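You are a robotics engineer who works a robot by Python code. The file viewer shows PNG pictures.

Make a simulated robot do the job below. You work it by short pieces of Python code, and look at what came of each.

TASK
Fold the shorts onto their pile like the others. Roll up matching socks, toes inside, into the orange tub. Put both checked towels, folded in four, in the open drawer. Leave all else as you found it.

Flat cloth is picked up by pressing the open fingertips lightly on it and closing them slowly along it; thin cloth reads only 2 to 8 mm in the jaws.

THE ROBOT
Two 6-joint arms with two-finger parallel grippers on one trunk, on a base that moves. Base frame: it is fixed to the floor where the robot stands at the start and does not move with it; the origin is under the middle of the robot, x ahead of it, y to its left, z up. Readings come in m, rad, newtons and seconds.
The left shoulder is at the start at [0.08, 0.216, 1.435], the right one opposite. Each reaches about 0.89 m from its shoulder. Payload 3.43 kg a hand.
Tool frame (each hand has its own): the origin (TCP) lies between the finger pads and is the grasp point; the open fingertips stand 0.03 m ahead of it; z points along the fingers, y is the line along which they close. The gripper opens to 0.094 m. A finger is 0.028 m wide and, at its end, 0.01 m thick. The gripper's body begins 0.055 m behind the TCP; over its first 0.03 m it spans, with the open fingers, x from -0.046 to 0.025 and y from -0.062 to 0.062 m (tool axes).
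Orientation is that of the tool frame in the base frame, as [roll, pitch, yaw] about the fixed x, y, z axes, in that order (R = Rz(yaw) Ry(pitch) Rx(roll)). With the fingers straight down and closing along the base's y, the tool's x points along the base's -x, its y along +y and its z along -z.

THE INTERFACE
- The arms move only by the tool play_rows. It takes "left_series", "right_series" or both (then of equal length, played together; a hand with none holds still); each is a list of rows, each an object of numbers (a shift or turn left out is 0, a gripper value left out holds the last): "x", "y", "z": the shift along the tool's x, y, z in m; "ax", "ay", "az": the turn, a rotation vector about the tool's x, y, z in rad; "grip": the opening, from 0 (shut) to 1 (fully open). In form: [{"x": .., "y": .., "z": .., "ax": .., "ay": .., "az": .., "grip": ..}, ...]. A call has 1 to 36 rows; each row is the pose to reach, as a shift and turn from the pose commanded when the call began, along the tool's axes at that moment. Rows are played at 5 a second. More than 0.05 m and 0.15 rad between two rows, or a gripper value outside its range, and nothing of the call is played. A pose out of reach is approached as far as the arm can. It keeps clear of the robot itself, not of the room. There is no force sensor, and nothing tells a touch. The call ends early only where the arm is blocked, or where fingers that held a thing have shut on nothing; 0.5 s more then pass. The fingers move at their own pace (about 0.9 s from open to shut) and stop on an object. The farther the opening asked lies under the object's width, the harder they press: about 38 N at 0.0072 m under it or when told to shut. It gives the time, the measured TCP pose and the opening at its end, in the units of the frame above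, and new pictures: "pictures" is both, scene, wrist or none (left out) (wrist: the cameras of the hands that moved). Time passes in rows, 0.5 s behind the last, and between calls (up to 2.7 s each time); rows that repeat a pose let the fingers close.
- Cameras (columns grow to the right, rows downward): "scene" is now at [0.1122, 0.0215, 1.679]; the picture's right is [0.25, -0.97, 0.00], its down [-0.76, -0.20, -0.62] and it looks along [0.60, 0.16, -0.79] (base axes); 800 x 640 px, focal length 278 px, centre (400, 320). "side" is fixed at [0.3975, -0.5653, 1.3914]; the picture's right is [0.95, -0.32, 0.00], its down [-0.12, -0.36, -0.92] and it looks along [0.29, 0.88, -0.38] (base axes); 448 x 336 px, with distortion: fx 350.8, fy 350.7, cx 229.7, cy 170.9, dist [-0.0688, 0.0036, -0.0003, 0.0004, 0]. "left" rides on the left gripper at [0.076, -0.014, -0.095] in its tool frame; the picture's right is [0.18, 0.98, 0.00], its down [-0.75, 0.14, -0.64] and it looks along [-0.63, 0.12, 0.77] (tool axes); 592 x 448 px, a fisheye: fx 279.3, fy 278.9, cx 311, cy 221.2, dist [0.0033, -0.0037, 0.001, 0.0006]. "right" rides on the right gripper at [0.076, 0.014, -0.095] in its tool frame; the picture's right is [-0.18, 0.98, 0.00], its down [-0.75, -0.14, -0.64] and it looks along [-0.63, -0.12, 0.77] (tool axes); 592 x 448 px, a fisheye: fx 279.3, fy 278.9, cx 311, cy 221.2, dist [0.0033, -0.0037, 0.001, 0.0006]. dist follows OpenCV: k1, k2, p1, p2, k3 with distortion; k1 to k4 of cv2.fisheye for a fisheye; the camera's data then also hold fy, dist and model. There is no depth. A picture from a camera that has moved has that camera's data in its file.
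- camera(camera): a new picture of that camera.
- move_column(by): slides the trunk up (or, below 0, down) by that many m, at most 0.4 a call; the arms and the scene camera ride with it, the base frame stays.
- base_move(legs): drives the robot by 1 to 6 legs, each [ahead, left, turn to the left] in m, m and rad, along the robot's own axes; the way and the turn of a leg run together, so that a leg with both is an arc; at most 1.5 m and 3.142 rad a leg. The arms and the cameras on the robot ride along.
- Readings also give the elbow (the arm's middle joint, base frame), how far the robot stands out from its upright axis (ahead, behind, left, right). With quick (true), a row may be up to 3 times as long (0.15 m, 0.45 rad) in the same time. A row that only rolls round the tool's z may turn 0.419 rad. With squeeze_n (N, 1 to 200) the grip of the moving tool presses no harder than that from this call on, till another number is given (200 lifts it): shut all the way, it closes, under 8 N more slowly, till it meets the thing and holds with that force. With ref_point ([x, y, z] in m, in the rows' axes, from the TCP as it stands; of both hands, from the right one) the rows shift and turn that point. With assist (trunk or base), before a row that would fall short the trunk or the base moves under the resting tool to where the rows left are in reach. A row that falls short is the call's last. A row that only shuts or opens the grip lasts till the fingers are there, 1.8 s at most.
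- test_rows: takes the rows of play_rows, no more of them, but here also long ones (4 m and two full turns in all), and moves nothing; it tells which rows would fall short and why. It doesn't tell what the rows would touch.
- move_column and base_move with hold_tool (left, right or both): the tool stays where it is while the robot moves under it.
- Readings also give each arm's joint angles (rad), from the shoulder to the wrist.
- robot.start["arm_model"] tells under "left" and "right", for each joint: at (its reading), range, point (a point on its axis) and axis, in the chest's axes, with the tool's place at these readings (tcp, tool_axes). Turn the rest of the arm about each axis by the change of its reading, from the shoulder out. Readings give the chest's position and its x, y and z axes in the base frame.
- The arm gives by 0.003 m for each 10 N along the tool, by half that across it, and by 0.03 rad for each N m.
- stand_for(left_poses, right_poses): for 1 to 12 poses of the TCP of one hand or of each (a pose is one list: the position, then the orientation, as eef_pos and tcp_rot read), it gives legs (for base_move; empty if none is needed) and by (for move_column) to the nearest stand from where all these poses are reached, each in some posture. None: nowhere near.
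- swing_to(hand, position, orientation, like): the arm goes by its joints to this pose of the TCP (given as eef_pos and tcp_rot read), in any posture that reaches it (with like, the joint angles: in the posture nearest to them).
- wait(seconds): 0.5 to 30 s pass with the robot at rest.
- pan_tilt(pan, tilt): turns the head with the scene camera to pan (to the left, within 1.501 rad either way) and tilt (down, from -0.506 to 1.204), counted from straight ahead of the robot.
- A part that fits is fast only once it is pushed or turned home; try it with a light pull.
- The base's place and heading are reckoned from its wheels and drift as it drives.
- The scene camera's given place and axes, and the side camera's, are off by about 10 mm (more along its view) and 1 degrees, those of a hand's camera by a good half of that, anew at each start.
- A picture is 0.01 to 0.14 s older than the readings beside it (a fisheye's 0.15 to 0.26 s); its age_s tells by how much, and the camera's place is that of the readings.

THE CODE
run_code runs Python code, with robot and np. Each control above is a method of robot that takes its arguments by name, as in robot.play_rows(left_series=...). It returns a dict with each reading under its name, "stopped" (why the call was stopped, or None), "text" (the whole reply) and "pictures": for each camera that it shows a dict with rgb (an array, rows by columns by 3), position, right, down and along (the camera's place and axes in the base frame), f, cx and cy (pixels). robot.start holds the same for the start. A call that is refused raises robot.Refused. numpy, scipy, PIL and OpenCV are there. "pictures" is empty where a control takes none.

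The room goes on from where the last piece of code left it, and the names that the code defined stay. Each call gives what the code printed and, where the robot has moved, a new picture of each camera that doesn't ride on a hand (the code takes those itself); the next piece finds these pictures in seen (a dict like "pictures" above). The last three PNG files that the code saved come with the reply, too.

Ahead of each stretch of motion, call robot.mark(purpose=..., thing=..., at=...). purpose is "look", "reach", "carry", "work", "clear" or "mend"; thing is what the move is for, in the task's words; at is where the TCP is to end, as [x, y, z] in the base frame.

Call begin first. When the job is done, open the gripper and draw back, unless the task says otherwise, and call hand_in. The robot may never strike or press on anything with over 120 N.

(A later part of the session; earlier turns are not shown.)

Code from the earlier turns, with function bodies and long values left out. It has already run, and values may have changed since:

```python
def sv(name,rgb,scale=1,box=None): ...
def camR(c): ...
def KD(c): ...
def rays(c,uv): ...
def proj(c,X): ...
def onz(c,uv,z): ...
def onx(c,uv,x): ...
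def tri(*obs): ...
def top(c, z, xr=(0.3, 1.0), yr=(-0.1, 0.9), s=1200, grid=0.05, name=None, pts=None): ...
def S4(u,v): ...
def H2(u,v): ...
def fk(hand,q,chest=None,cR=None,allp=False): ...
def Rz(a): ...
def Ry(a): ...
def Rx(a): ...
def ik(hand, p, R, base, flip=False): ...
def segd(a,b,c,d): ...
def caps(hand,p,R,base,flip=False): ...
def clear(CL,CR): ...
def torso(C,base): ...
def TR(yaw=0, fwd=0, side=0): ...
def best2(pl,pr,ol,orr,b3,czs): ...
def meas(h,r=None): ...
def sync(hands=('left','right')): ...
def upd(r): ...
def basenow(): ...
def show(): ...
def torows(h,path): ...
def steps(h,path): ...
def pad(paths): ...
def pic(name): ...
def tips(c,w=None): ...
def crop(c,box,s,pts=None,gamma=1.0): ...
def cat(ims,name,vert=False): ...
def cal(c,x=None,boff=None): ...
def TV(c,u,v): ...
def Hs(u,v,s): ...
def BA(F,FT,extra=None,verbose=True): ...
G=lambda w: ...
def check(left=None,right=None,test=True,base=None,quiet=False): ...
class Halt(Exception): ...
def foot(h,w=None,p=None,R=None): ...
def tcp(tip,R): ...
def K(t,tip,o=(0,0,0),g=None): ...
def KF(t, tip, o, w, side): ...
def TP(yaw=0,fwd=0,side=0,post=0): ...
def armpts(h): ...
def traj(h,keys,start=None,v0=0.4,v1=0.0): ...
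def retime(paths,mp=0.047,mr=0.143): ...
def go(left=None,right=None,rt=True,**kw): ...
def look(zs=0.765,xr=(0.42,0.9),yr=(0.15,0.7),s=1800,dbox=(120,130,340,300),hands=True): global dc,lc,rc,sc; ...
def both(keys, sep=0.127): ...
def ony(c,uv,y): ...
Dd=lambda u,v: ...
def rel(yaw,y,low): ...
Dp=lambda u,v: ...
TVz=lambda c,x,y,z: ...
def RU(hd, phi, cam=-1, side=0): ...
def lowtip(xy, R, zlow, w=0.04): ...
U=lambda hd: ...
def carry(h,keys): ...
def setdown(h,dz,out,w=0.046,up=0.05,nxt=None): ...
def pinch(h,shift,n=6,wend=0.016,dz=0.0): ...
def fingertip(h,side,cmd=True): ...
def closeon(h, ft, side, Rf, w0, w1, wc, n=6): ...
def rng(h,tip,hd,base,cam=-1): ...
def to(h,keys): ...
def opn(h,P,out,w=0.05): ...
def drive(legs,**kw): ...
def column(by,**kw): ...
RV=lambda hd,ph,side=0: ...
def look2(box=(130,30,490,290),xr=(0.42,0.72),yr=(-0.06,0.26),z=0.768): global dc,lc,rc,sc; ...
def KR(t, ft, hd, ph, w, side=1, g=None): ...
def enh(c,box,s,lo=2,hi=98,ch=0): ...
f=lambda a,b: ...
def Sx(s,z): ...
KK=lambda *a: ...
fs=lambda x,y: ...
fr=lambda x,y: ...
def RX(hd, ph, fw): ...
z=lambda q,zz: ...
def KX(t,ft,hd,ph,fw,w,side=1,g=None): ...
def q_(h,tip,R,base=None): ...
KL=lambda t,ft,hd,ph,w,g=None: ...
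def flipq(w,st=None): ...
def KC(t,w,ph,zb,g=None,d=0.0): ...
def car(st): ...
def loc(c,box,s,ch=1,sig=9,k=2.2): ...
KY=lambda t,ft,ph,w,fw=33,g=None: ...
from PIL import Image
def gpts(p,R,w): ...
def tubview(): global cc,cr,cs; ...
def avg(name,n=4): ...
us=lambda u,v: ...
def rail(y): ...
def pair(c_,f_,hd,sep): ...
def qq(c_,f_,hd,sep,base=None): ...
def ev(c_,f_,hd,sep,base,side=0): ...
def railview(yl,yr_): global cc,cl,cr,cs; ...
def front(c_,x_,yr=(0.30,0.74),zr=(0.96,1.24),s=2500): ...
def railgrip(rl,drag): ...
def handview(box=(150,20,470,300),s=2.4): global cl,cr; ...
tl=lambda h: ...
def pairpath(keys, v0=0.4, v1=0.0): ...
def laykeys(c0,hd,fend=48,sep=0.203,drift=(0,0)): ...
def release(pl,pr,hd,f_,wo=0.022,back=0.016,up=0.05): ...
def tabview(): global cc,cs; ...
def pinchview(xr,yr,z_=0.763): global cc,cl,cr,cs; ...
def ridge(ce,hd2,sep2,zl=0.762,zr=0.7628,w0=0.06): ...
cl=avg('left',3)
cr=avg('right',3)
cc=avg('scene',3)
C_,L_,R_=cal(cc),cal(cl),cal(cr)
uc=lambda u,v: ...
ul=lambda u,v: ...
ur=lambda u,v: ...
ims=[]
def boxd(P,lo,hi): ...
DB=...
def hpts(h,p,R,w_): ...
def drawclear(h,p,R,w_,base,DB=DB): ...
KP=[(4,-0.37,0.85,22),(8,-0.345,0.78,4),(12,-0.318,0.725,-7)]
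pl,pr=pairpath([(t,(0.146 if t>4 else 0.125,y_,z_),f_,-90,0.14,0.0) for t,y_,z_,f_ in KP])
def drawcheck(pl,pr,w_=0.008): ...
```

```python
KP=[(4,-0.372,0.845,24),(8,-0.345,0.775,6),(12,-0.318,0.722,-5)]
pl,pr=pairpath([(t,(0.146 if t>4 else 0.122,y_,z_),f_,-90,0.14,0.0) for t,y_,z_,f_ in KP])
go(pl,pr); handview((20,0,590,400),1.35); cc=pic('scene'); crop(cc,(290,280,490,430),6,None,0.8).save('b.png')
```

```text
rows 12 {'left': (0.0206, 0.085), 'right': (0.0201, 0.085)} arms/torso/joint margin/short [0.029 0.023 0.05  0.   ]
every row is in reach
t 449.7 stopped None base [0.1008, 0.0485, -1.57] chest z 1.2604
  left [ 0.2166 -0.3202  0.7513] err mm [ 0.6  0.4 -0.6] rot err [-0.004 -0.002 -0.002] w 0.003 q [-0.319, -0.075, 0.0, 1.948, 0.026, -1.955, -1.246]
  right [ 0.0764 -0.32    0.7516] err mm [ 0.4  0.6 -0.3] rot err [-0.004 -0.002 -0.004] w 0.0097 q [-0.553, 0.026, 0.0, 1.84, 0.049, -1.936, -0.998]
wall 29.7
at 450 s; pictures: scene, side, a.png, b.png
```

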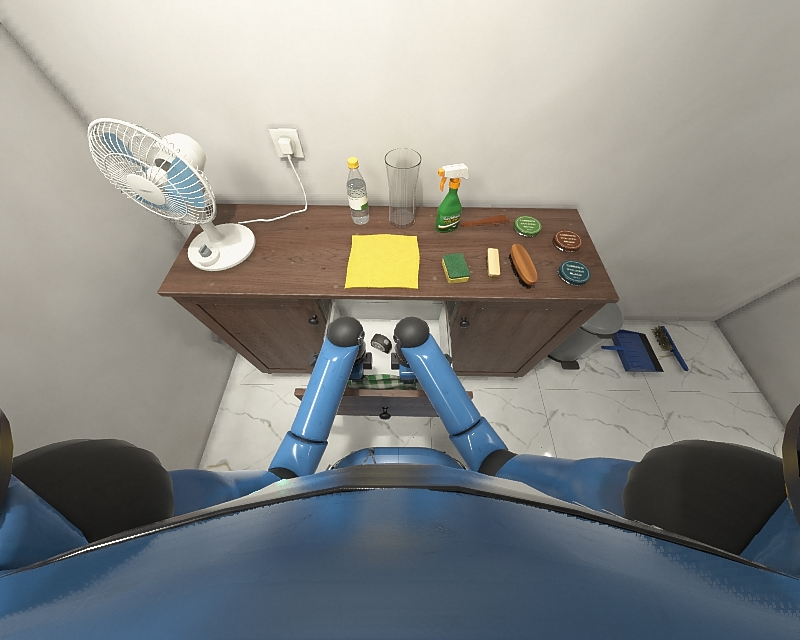

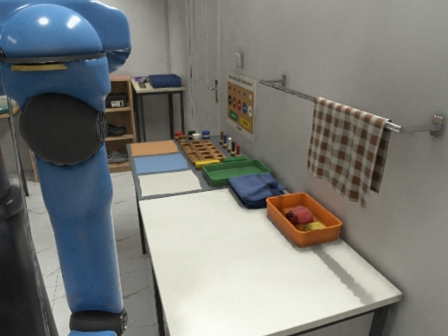

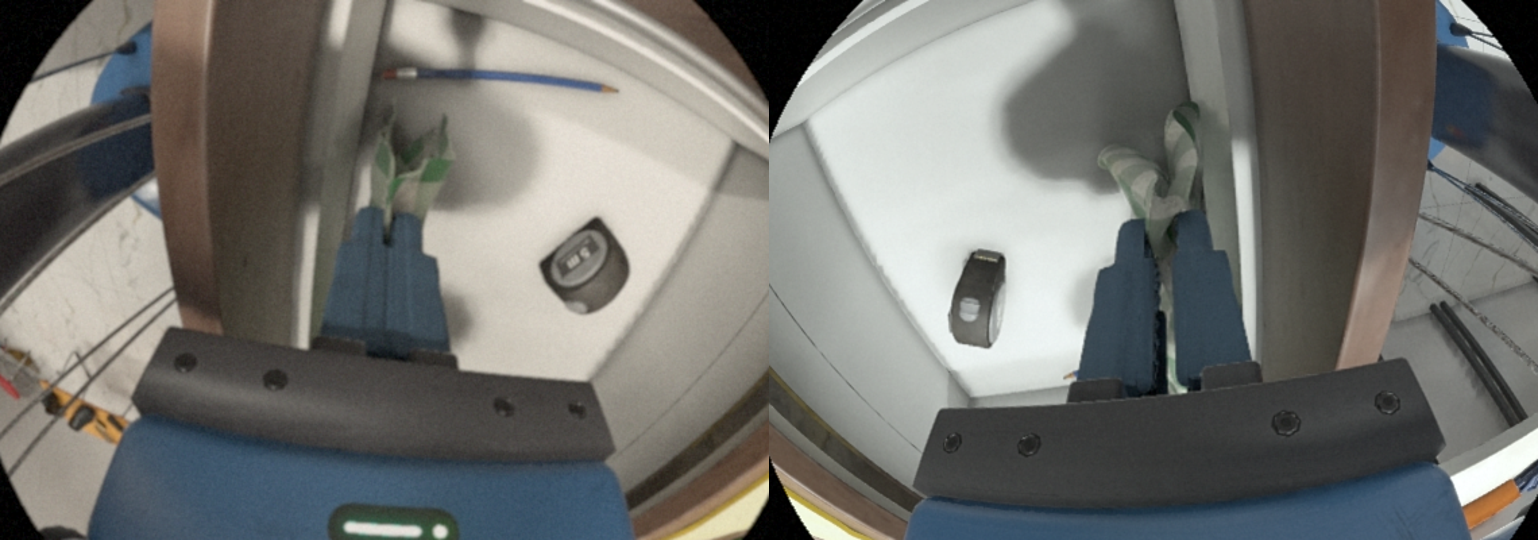

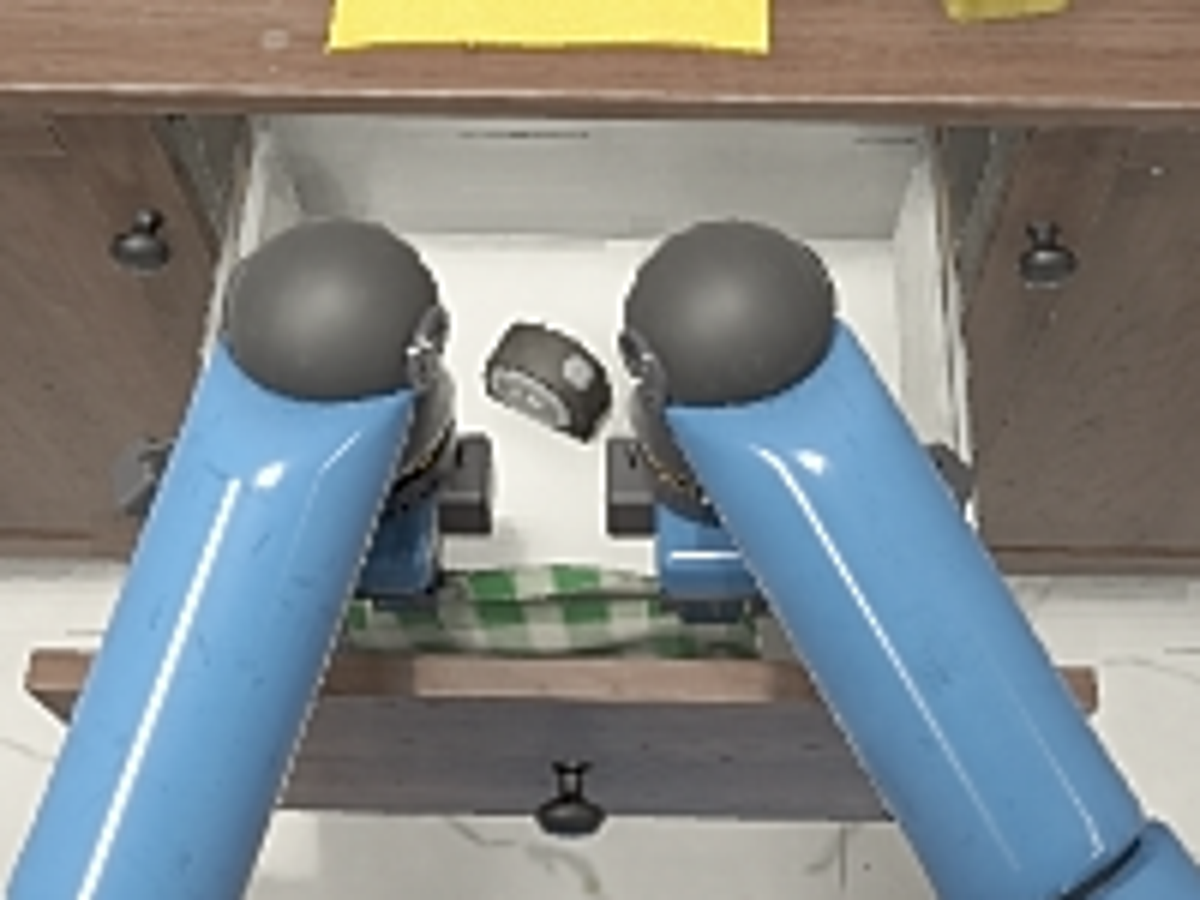

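```python
cl=avg('left',3); cr=avg('right',3); cc=avg('scene',3)
cat([crop(cl,(260,30,520,260),3,None,0.7),crop(cr,(130,50,390,280),3,None,0.7)],'a.png')
C_,L_,R_=cal(cc),cal(cl),cal(cr)
ims=[]
for c_ in(L_,R_,C_):
    top(c_,0.578,(-0.06,0.36),(-0.62,-0.26),s=1440,name='t.png',grid=0.02); ims.append(Image.open('t.png').copy())
cat(ims,'b.png')
```

```text
at 450 s; pictures: a.png, t.png, b.png
```

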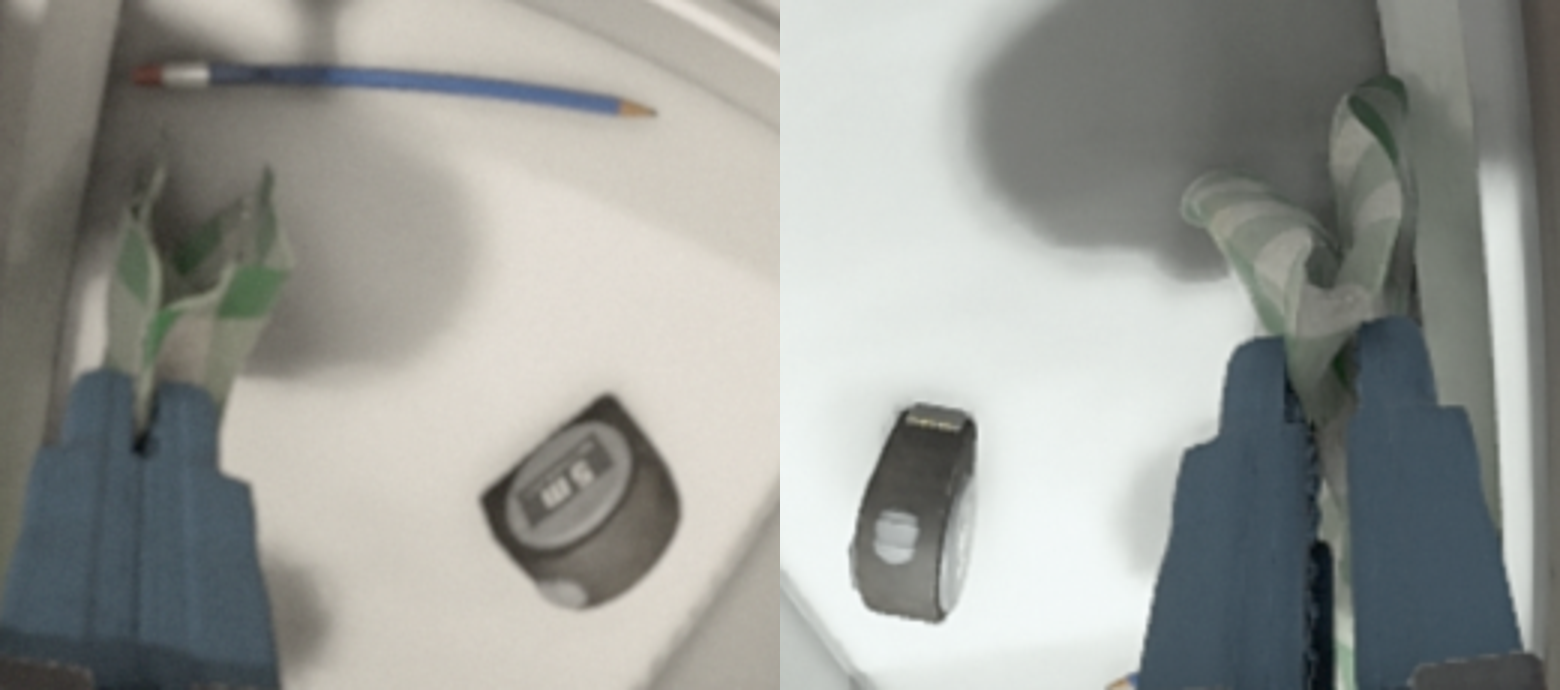

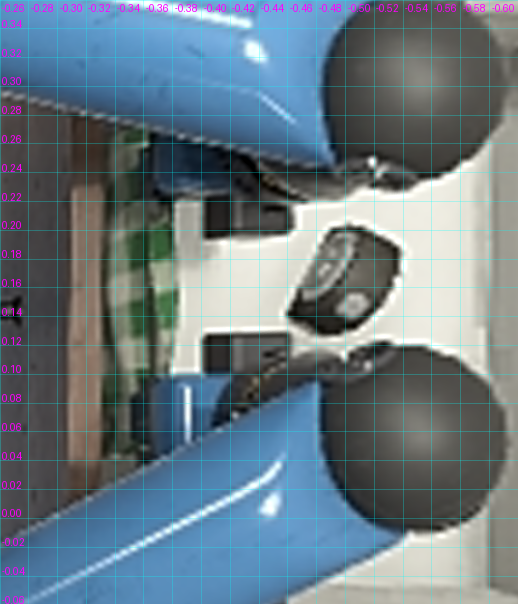

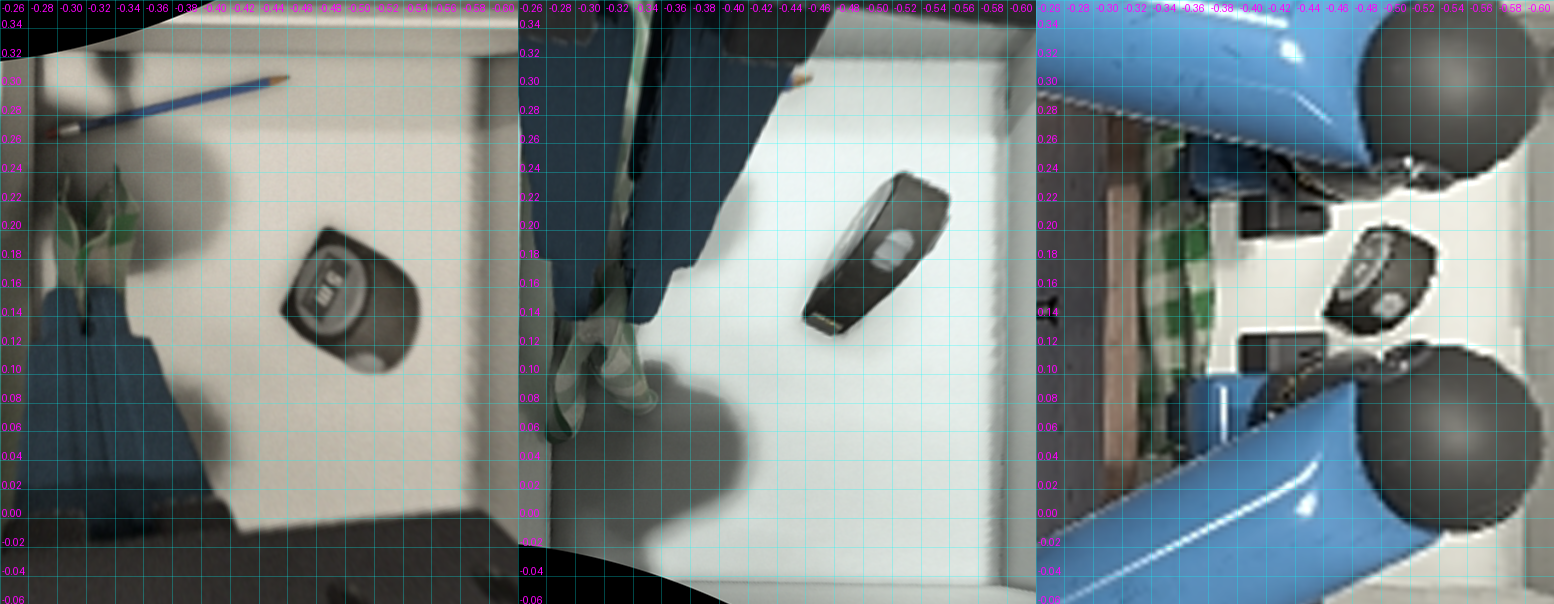

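```python
DB['tape']=((0.128,-0.51,0.57),(0.185,-0.456,0.642)); DB['tape2']=((0.15,-0.515,0.57),(0.203,-0.478,0.642)); DB['front']=((-0.05,-0.285,0.56),(0.335,-0.27,0.69))
KP=[(3,-0.302,0.712,-8.5),(5,-0.303,0.699,-10.5),(8,-0.333,0.686,-13),(11,-0.368,0.662,-15)]
pl,pr=pairpath([(t,(0.146,y_,z_),f_,-90,0.14,0.0) for t,y_,z_,f_ in KP],v1=0.3)
drawcheck(pl,pr); check(pl,pr)
```

```text
{'panel': 0.012, 'front': 0.012, 'rsid': 0.052, 'lsid': 0.049, 'top': 0.082, 'tape': 0.077, 'tape2': 0.091}
rows 11 {'left': (0.0171, 0.023), 'right': (0.0171, 0.023)} arms/torso/joint margin/short [0.03  0.026 0.03  0.   ]
every row is in reach
at 450 s; pictures: scene, side
```

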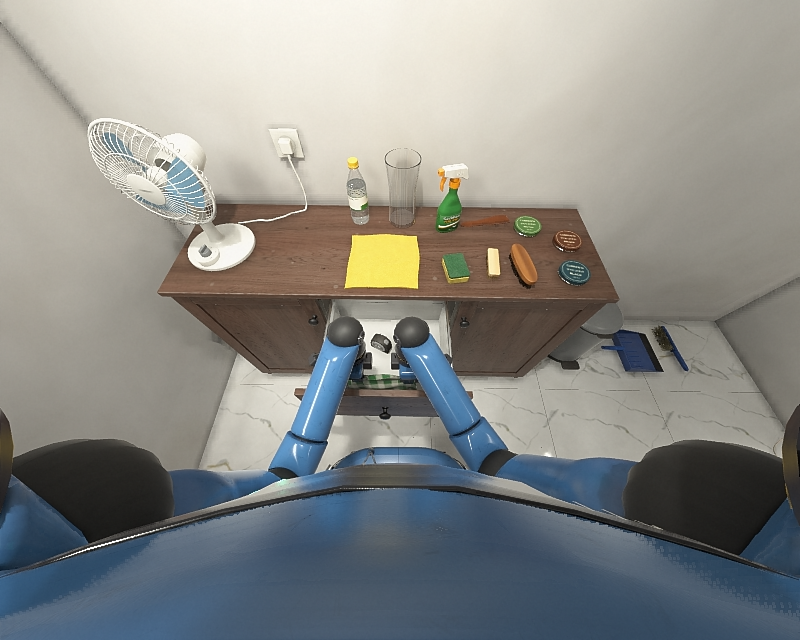

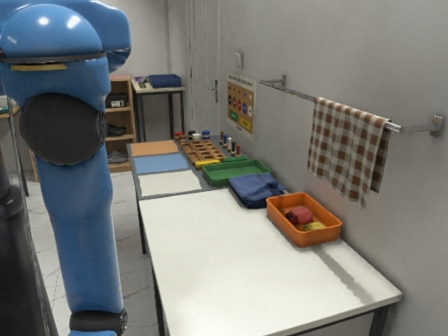

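```python
robot.mark(purpose="carry",thing="green checked towel",at=[0.216,-0.45,0.623])
go(pl,pr)
def drview():
    global cl,cr,cc
    cl=pic('left'); cr=pic('right'); cc=pic('scene')
    cat([crop(cl,(130,10,520,290),2,None,0.7),crop(cr,(110,10,500,290),2,None,0.7)],'a.png'); crop(cc,(310,290,470,410),6,None,0.8).save('b.png')
drview()
```

```text
rows 11 {'left': (0.0171, 0.023), 'right': (0.0171, 0.023)} arms/torso/joint margin/short [0.03  0.026 0.03  0.   ]
every row is in reach
t 453.1 stopped None base [0.1008, 0.0485, -1.57] chest z 1.2604
  left [ 0.216  -0.3753  0.6906] err mm [ 0.   0.5 -0.4] rot err [-0.005  0.004 -0.002] w 0.003 q [-0.25, 0.152, 0.0, 1.477, 0.07, -1.876, -1.312]
  right [ 0.0754 -0.3754  0.6915] err mm [-0.6  0.4  0.5] rot err [ 0.002 -0.002  0.   ] w 0.0097 q [-0.442, 0.241, 0.0, 1.358, 0.119, -1.836, -1.11]
wall 21.6
at 453 s; pictures: scene, side, a.png, b.png
```

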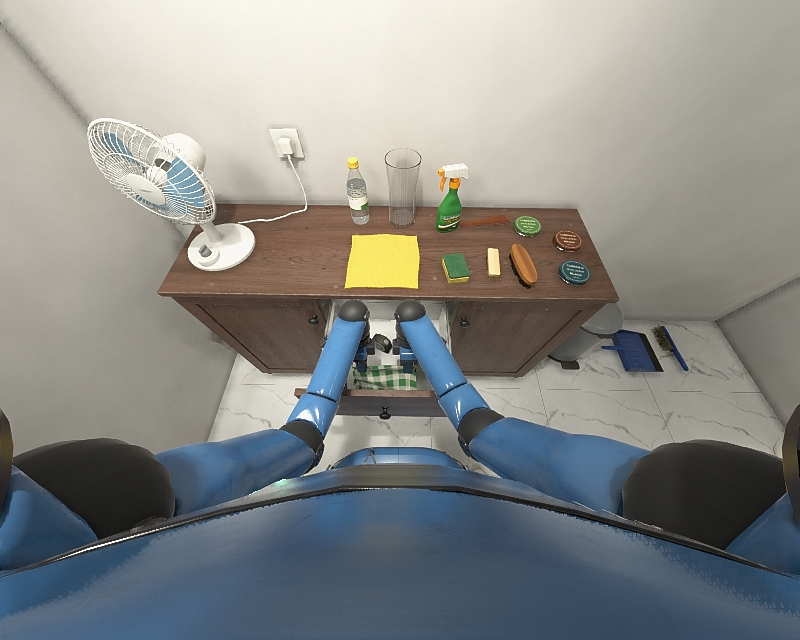

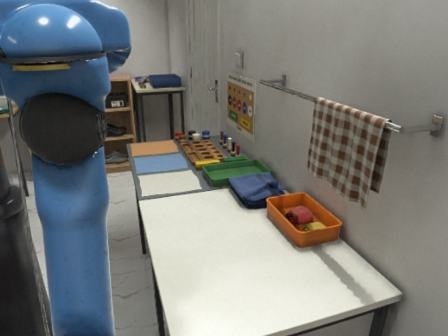

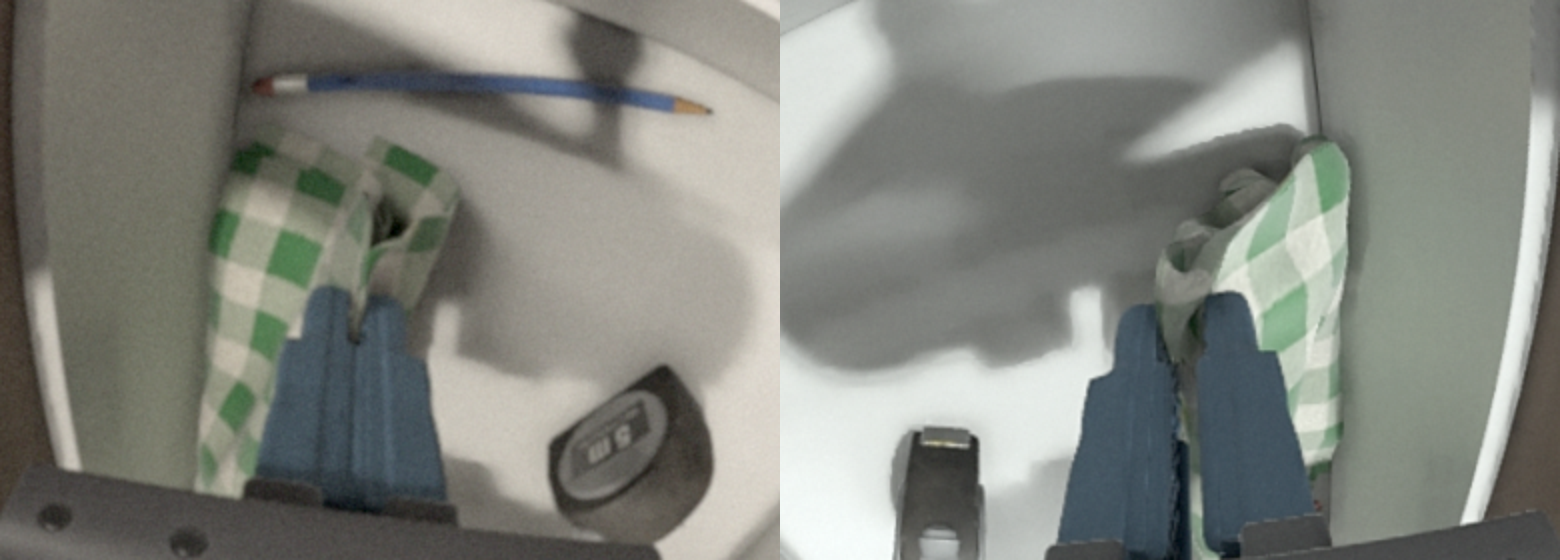

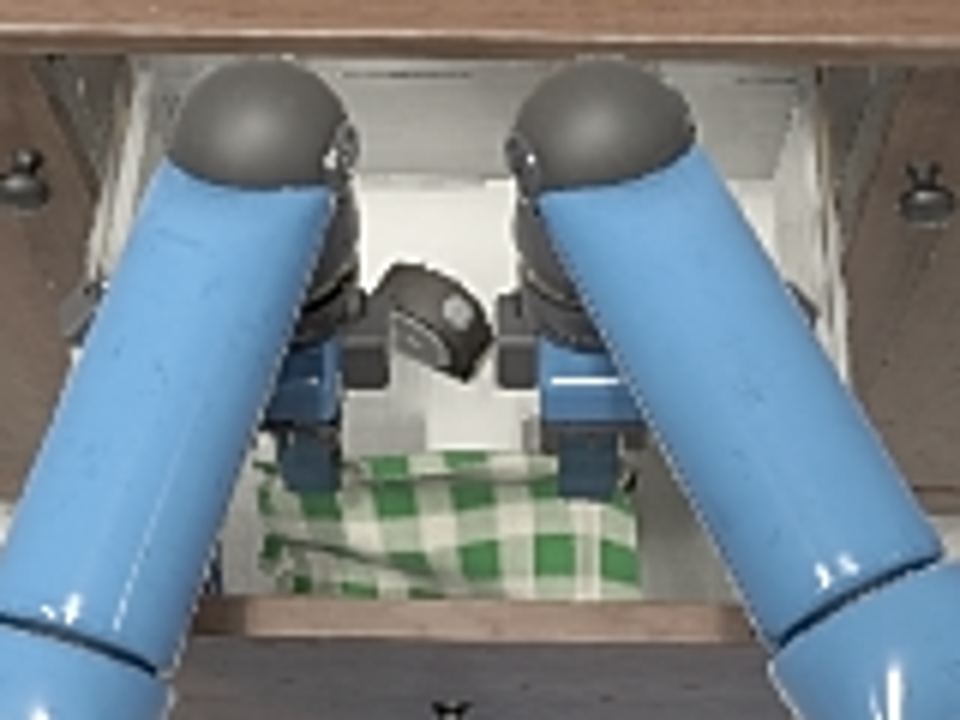

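```python
KP=[(4,-0.412,0.630,-15),(8,-0.440,0.597,-13)]
pl,pr=pairpath([(t,(0.148,y_,z_),f_,-90,0.14,0.0) for t,y_,z_,f_ in KP],v0=0.8)
drawcheck(pl,pr); ok=check(pl,pr)
mn=min(min(drawclear(h,p_[-1][0],p_[-1][1],0.008,basenow())[0].values()) for h,p_ in(('left',pl),('right',pr))); print(mn)
if ok and mn>0.004: go(pl,pr); drview()
```

```text
{'panel': 0.069, 'front': 0.081, 'rsid': 0.025, 'lsid': 0.012, 'top': 0.009, 'tape': 0.019, 'tape2': 0.007}
rows 8 {'left': (0.0144, 0.012), 'right': (0.0144, 0.012)} arms/torso/joint margin/short [0.03  0.069 0.159 0.   ]
every row is in reach
0.007011878078281736
rows 8 {'left': (0.0144, 0.012), 'right': (0.0144, 0.012)} arms/torso/joint margin/short [0.03  0.069 0.159 0.   ]
every row is in reach
t 455.2 stopped None base [0.1008, 0.0485, -1.57] chest z 1.2604
  left [ 0.2182 -0.4466  0.6254] err mm [ 0.2  0.1 -0.8] rot err [ 0.002  0.    -0.   ] w 0.003 q [-0.213, 0.403, 0.0, 0.911, 0.047, -1.538, -1.367]
  right [ 0.078  -0.4463  0.6265] err mm [0.  0.4 0.3] rot err [ 0.004 -0.002  0.002] w 0.0097 q [-0.391, 0.522, 0.0, 0.716, 0.089, -1.452, -1.201]
wall 22.6
at 455 s; pictures: scene, side, a.png, b.png
```

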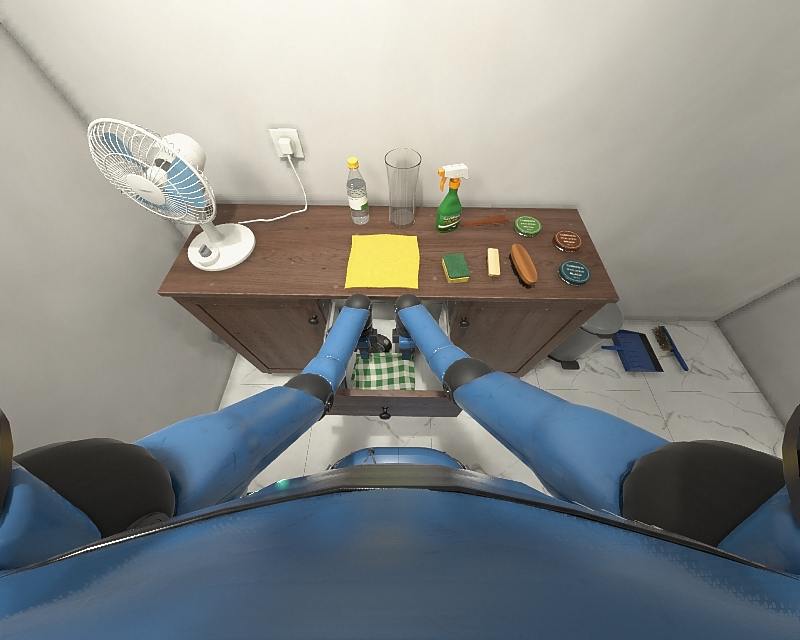

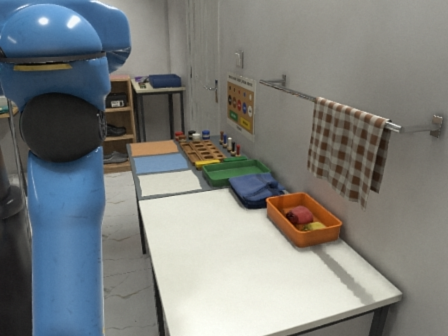

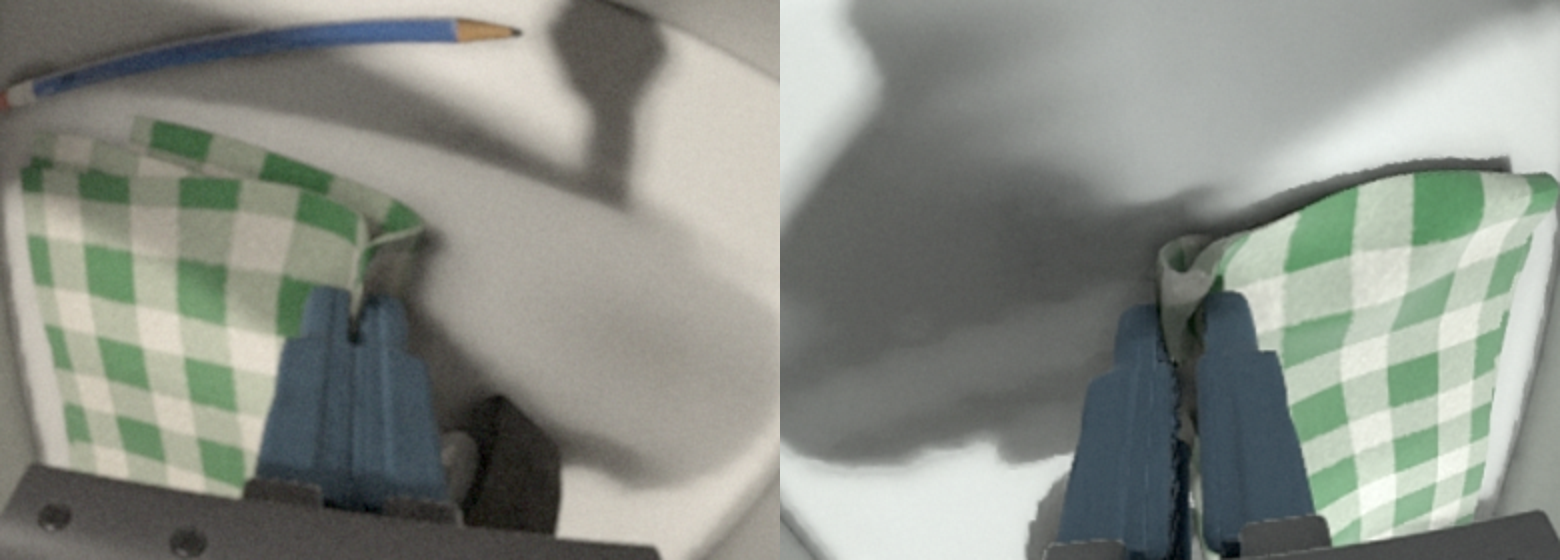

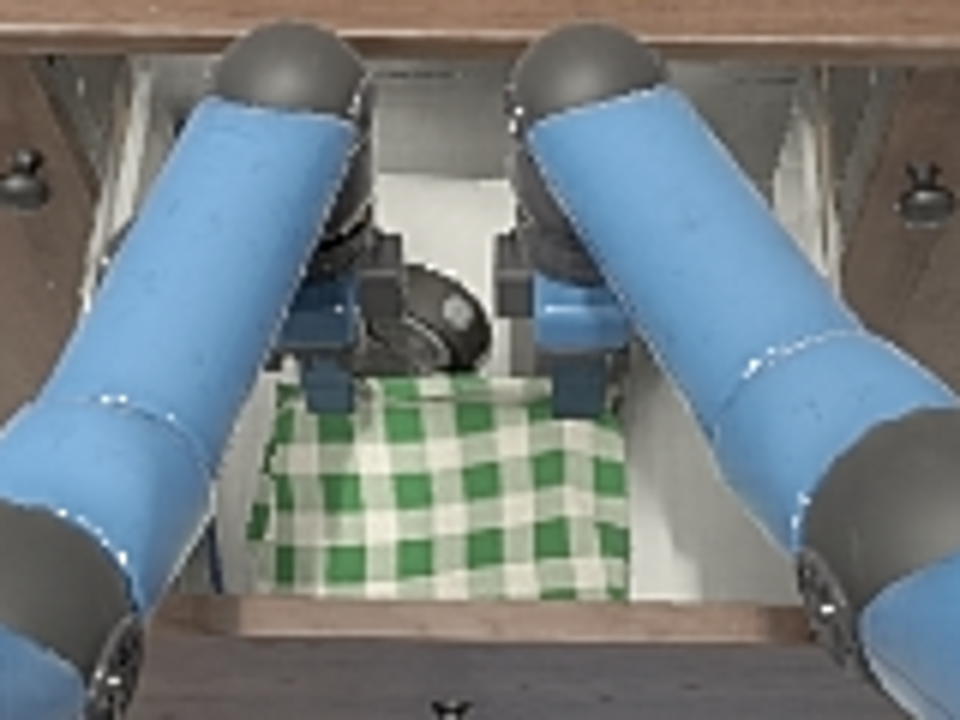

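```python
def drtop(z_=0.584):
    global cl,cr,cc
    cl=avg('left',2); cr=avg('right',2); cc=avg('scene',2); ims=[]
    for c_ in(cl,cr,cc):
        top(cal(c_),z_,(0.0,0.32),(-0.50,-0.27),s=2240,name='t.png',grid=0.02); ims.append(Image.open('t.png').copy())
    cat(ims,'a.png')
drtop(); cat([crop(cl,(90,20,400,290),2.5,None,0.7),crop(cr,(240,20,550,290),2.5,None,0.7)],'b.png')
```

```text
at 455 s; pictures: t.png, a.png, b.png
```

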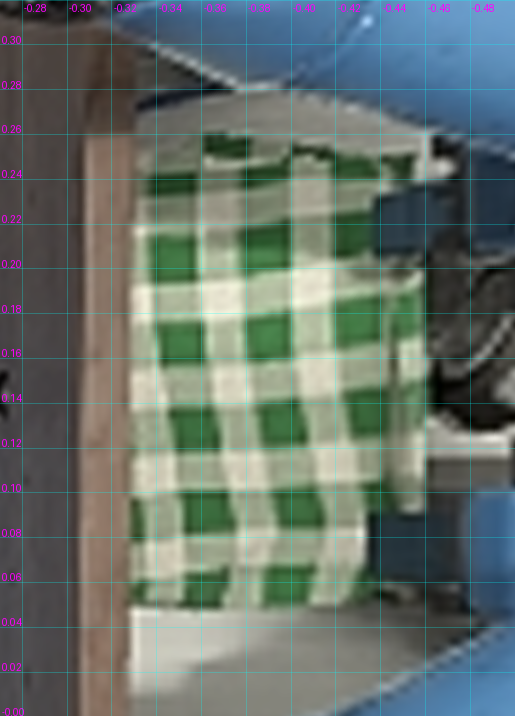

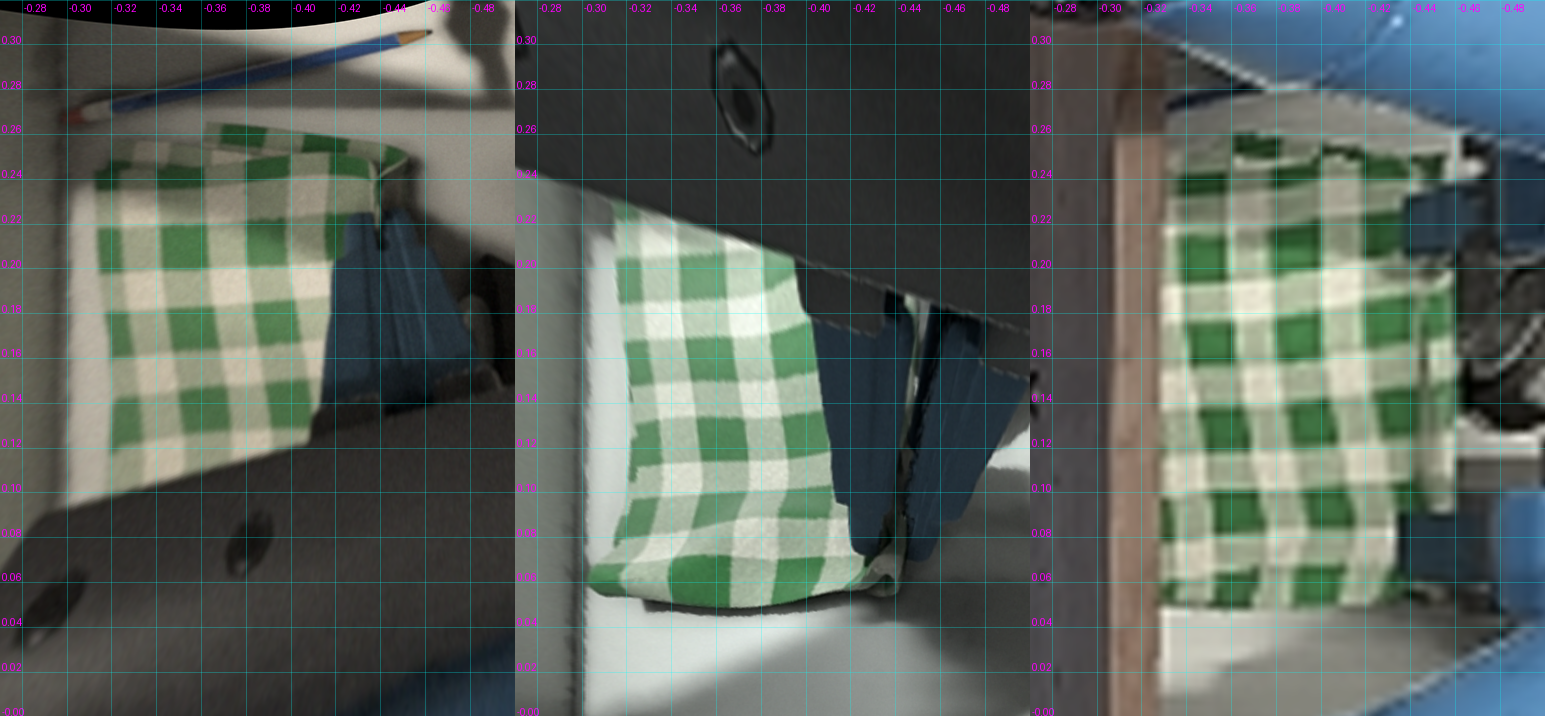

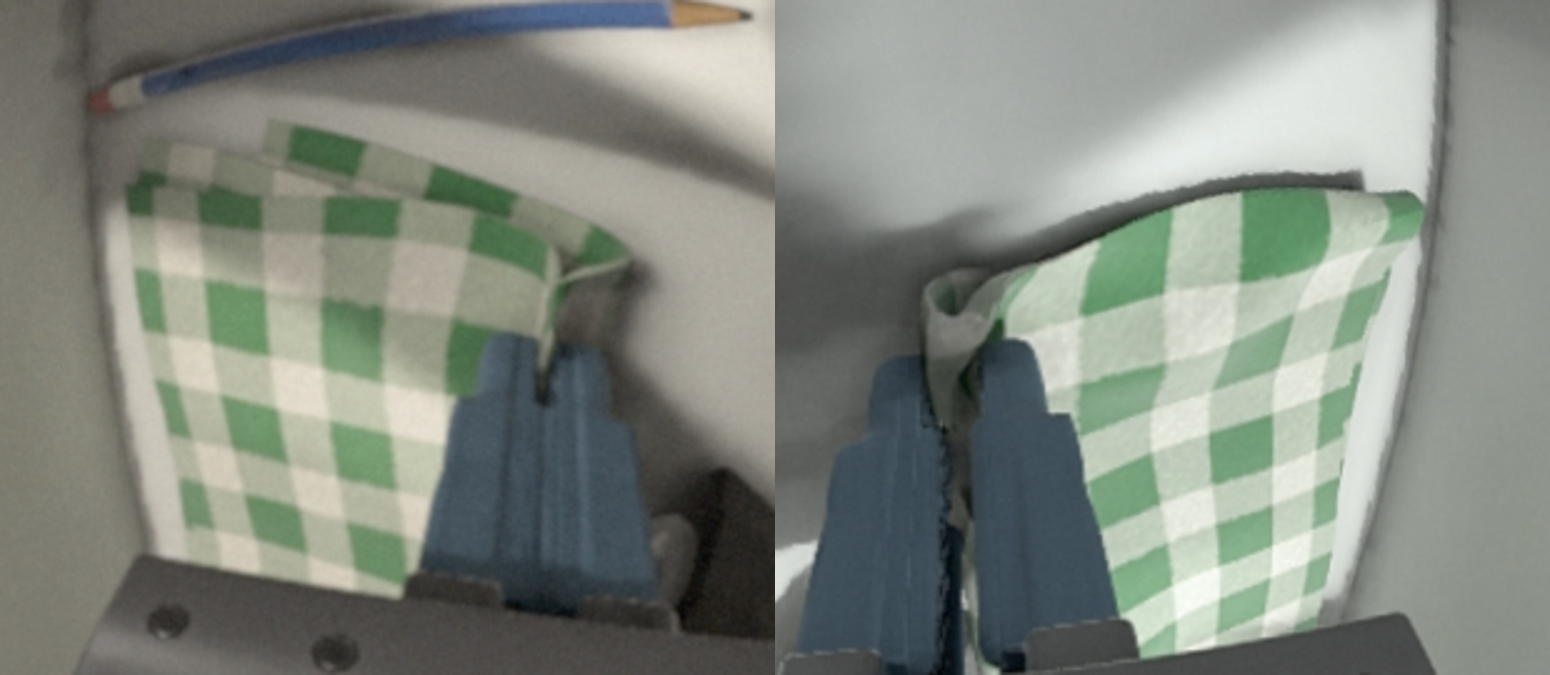

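```python
robot.mark(purpose="mend",thing="green checked towel",at=[0.215,-0.305,0.742])
DB['front']=((-0.05,-0.287,0.56),(0.335,-0.27,0.69))
KP=[(4,-0.405,0.642,-15),(8,-0.355,0.698,-12),(12,-0.300,0.712,-9.5)]
pl,pr=pairpath([(t,(0.145,y_,z_),f_,-90,0.141,0.0) for t,y_,z_,f_ in KP])
drawcheck(pl,pr); go(pl,pr)
cl=avg('left',2); cr=avg('right',2)
cat([crop(cl,(220,30,420,230),3.9,None,0.6),crop(cr,(200,30,400,230),3.9,None,0.6)],'a.png')
```

```text
{'panel': 0.014, 'front': 0.024, 'rsid': 0.023, 'lsid': 0.013, 'top': 0.014, 'tape': 0.018, 'tape2': 0.013}
rows 12 {'left': (0.0212, 0.017), 'right': (0.0212, 0.017)} arms/torso/joint margin/short [0.03  0.027 0.016 0.   ]
every row is in reach
t 458.1 stopped None base [0.1008, 0.0485, -1.57] chest z 1.2604
  left [ 0.2153 -0.3044  0.7408] err mm [-0.2  0.6 -0.8] rot err [ 0.002  0.    -0.   ] w 0.003 q [-0.321, -0.077, 0.0, 1.911, 0.056, -1.991, -1.232]
  right [ 0.075  -0.3045  0.7415] err mm [ 0.5  0.5 -0.1] rot err [ 0.004 -0.    -0.   ] w 0.0097 q [-0.548, 0.023, 0.0, 1.805, 0.096, -1.969, -0.991]
wall 21.1
at 458 s; pictures: scene, side, a.png
```

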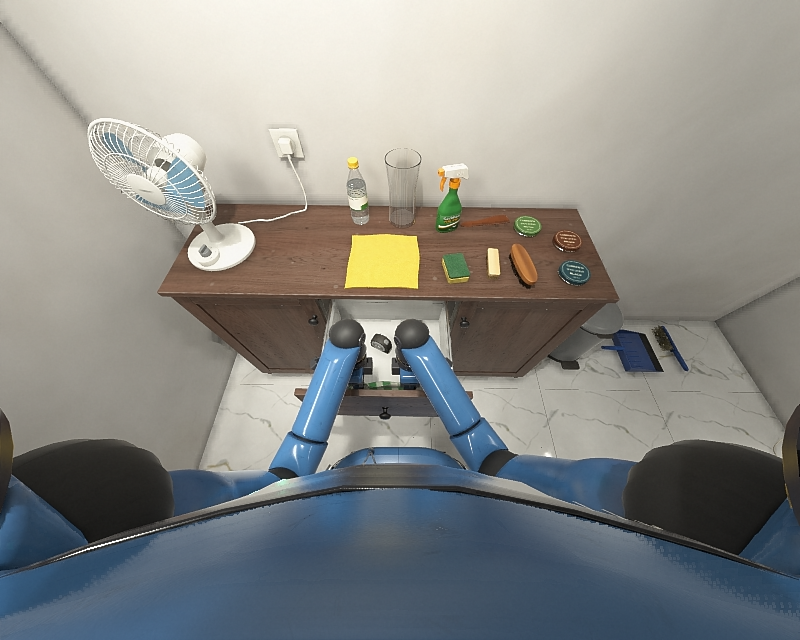

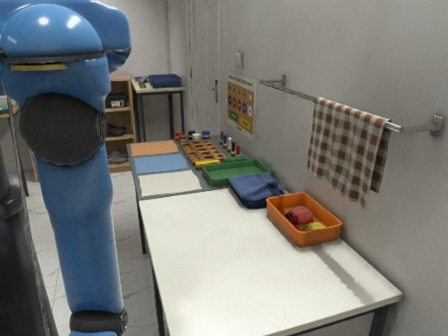

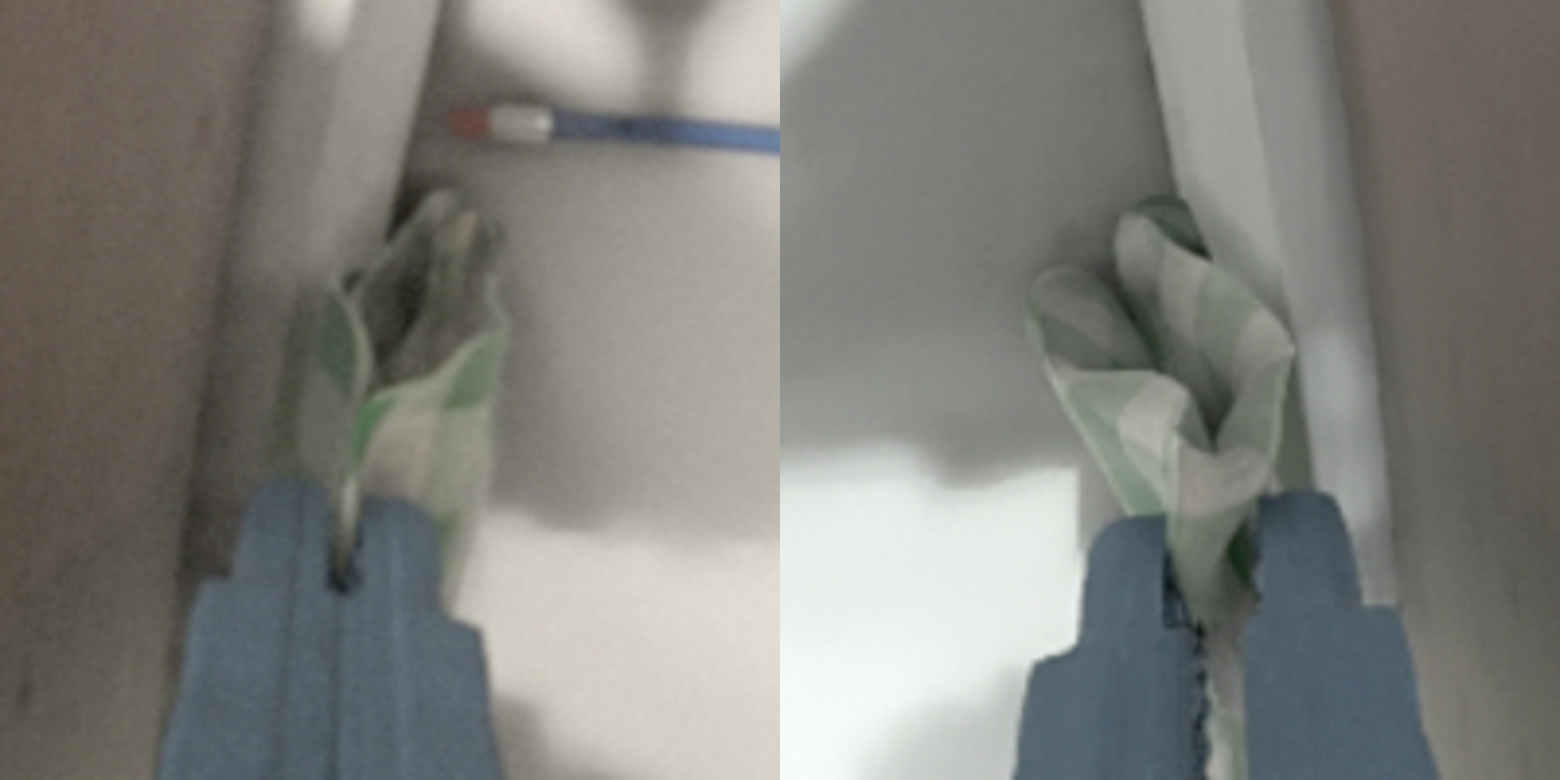

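```python
robot.mark(purpose="mend",thing="green checked towel",at=[0.215,-0.437,0.625])
KP=[(2,-0.301,0.698,-11),(5,-0.325,0.680,-13),(9,-0.366,0.647,-15),(13,-0.404,0.614,-15),(17,-0.430,0.596,-14)]
pl,pr=pairpath([(t,(0.145,y_,z_),f_,-90,0.141,0.0) for t,y_,z_,f_ in KP])
drawcheck(pl,pr); go(pl,pr)
drtop(); cat([crop(cl,(90,20,400,290),2.5,None,0.7),crop(cr,(240,20,550,290),2.5,None,0.7)],'b.png')
```

```text
{'panel': 0.007, 'front': 0.007, 'rsid': 0.021, 'lsid': 0.014, 'top': 0.015, 'tape': 0.016, 'tape2': 0.015}
rows 17 {'left': (0.014, 0.015), 'right': (0.014, 0.015)} arms/torso/joint margin/short [0.031 0.027 0.026 0.   ]
every row is in reach
t 462.3 stopped None base [0.1008, 0.0485, -1.57] chest z 1.2604
  left [ 0.2156 -0.4375  0.6242] err mm [ 0.1 -0.2 -0.9] rot err [0.    0.003 0.002] w 0.003 q [-0.22, 0.386, 0.0, 0.934, 0.056, -1.557, -1.36]
  right [ 0.0745 -0.436   0.6246] err mm [ 0.   1.3 -0.5] rot err [ 0.     0.002 -0.   ] w 0.0097 q [-0.391, 0.489, 0.0, 0.766, 0.093, -1.482, -1.197]
wall 28.3
at 462 s; pictures: scene, side, t.png, a.png, b.png
```

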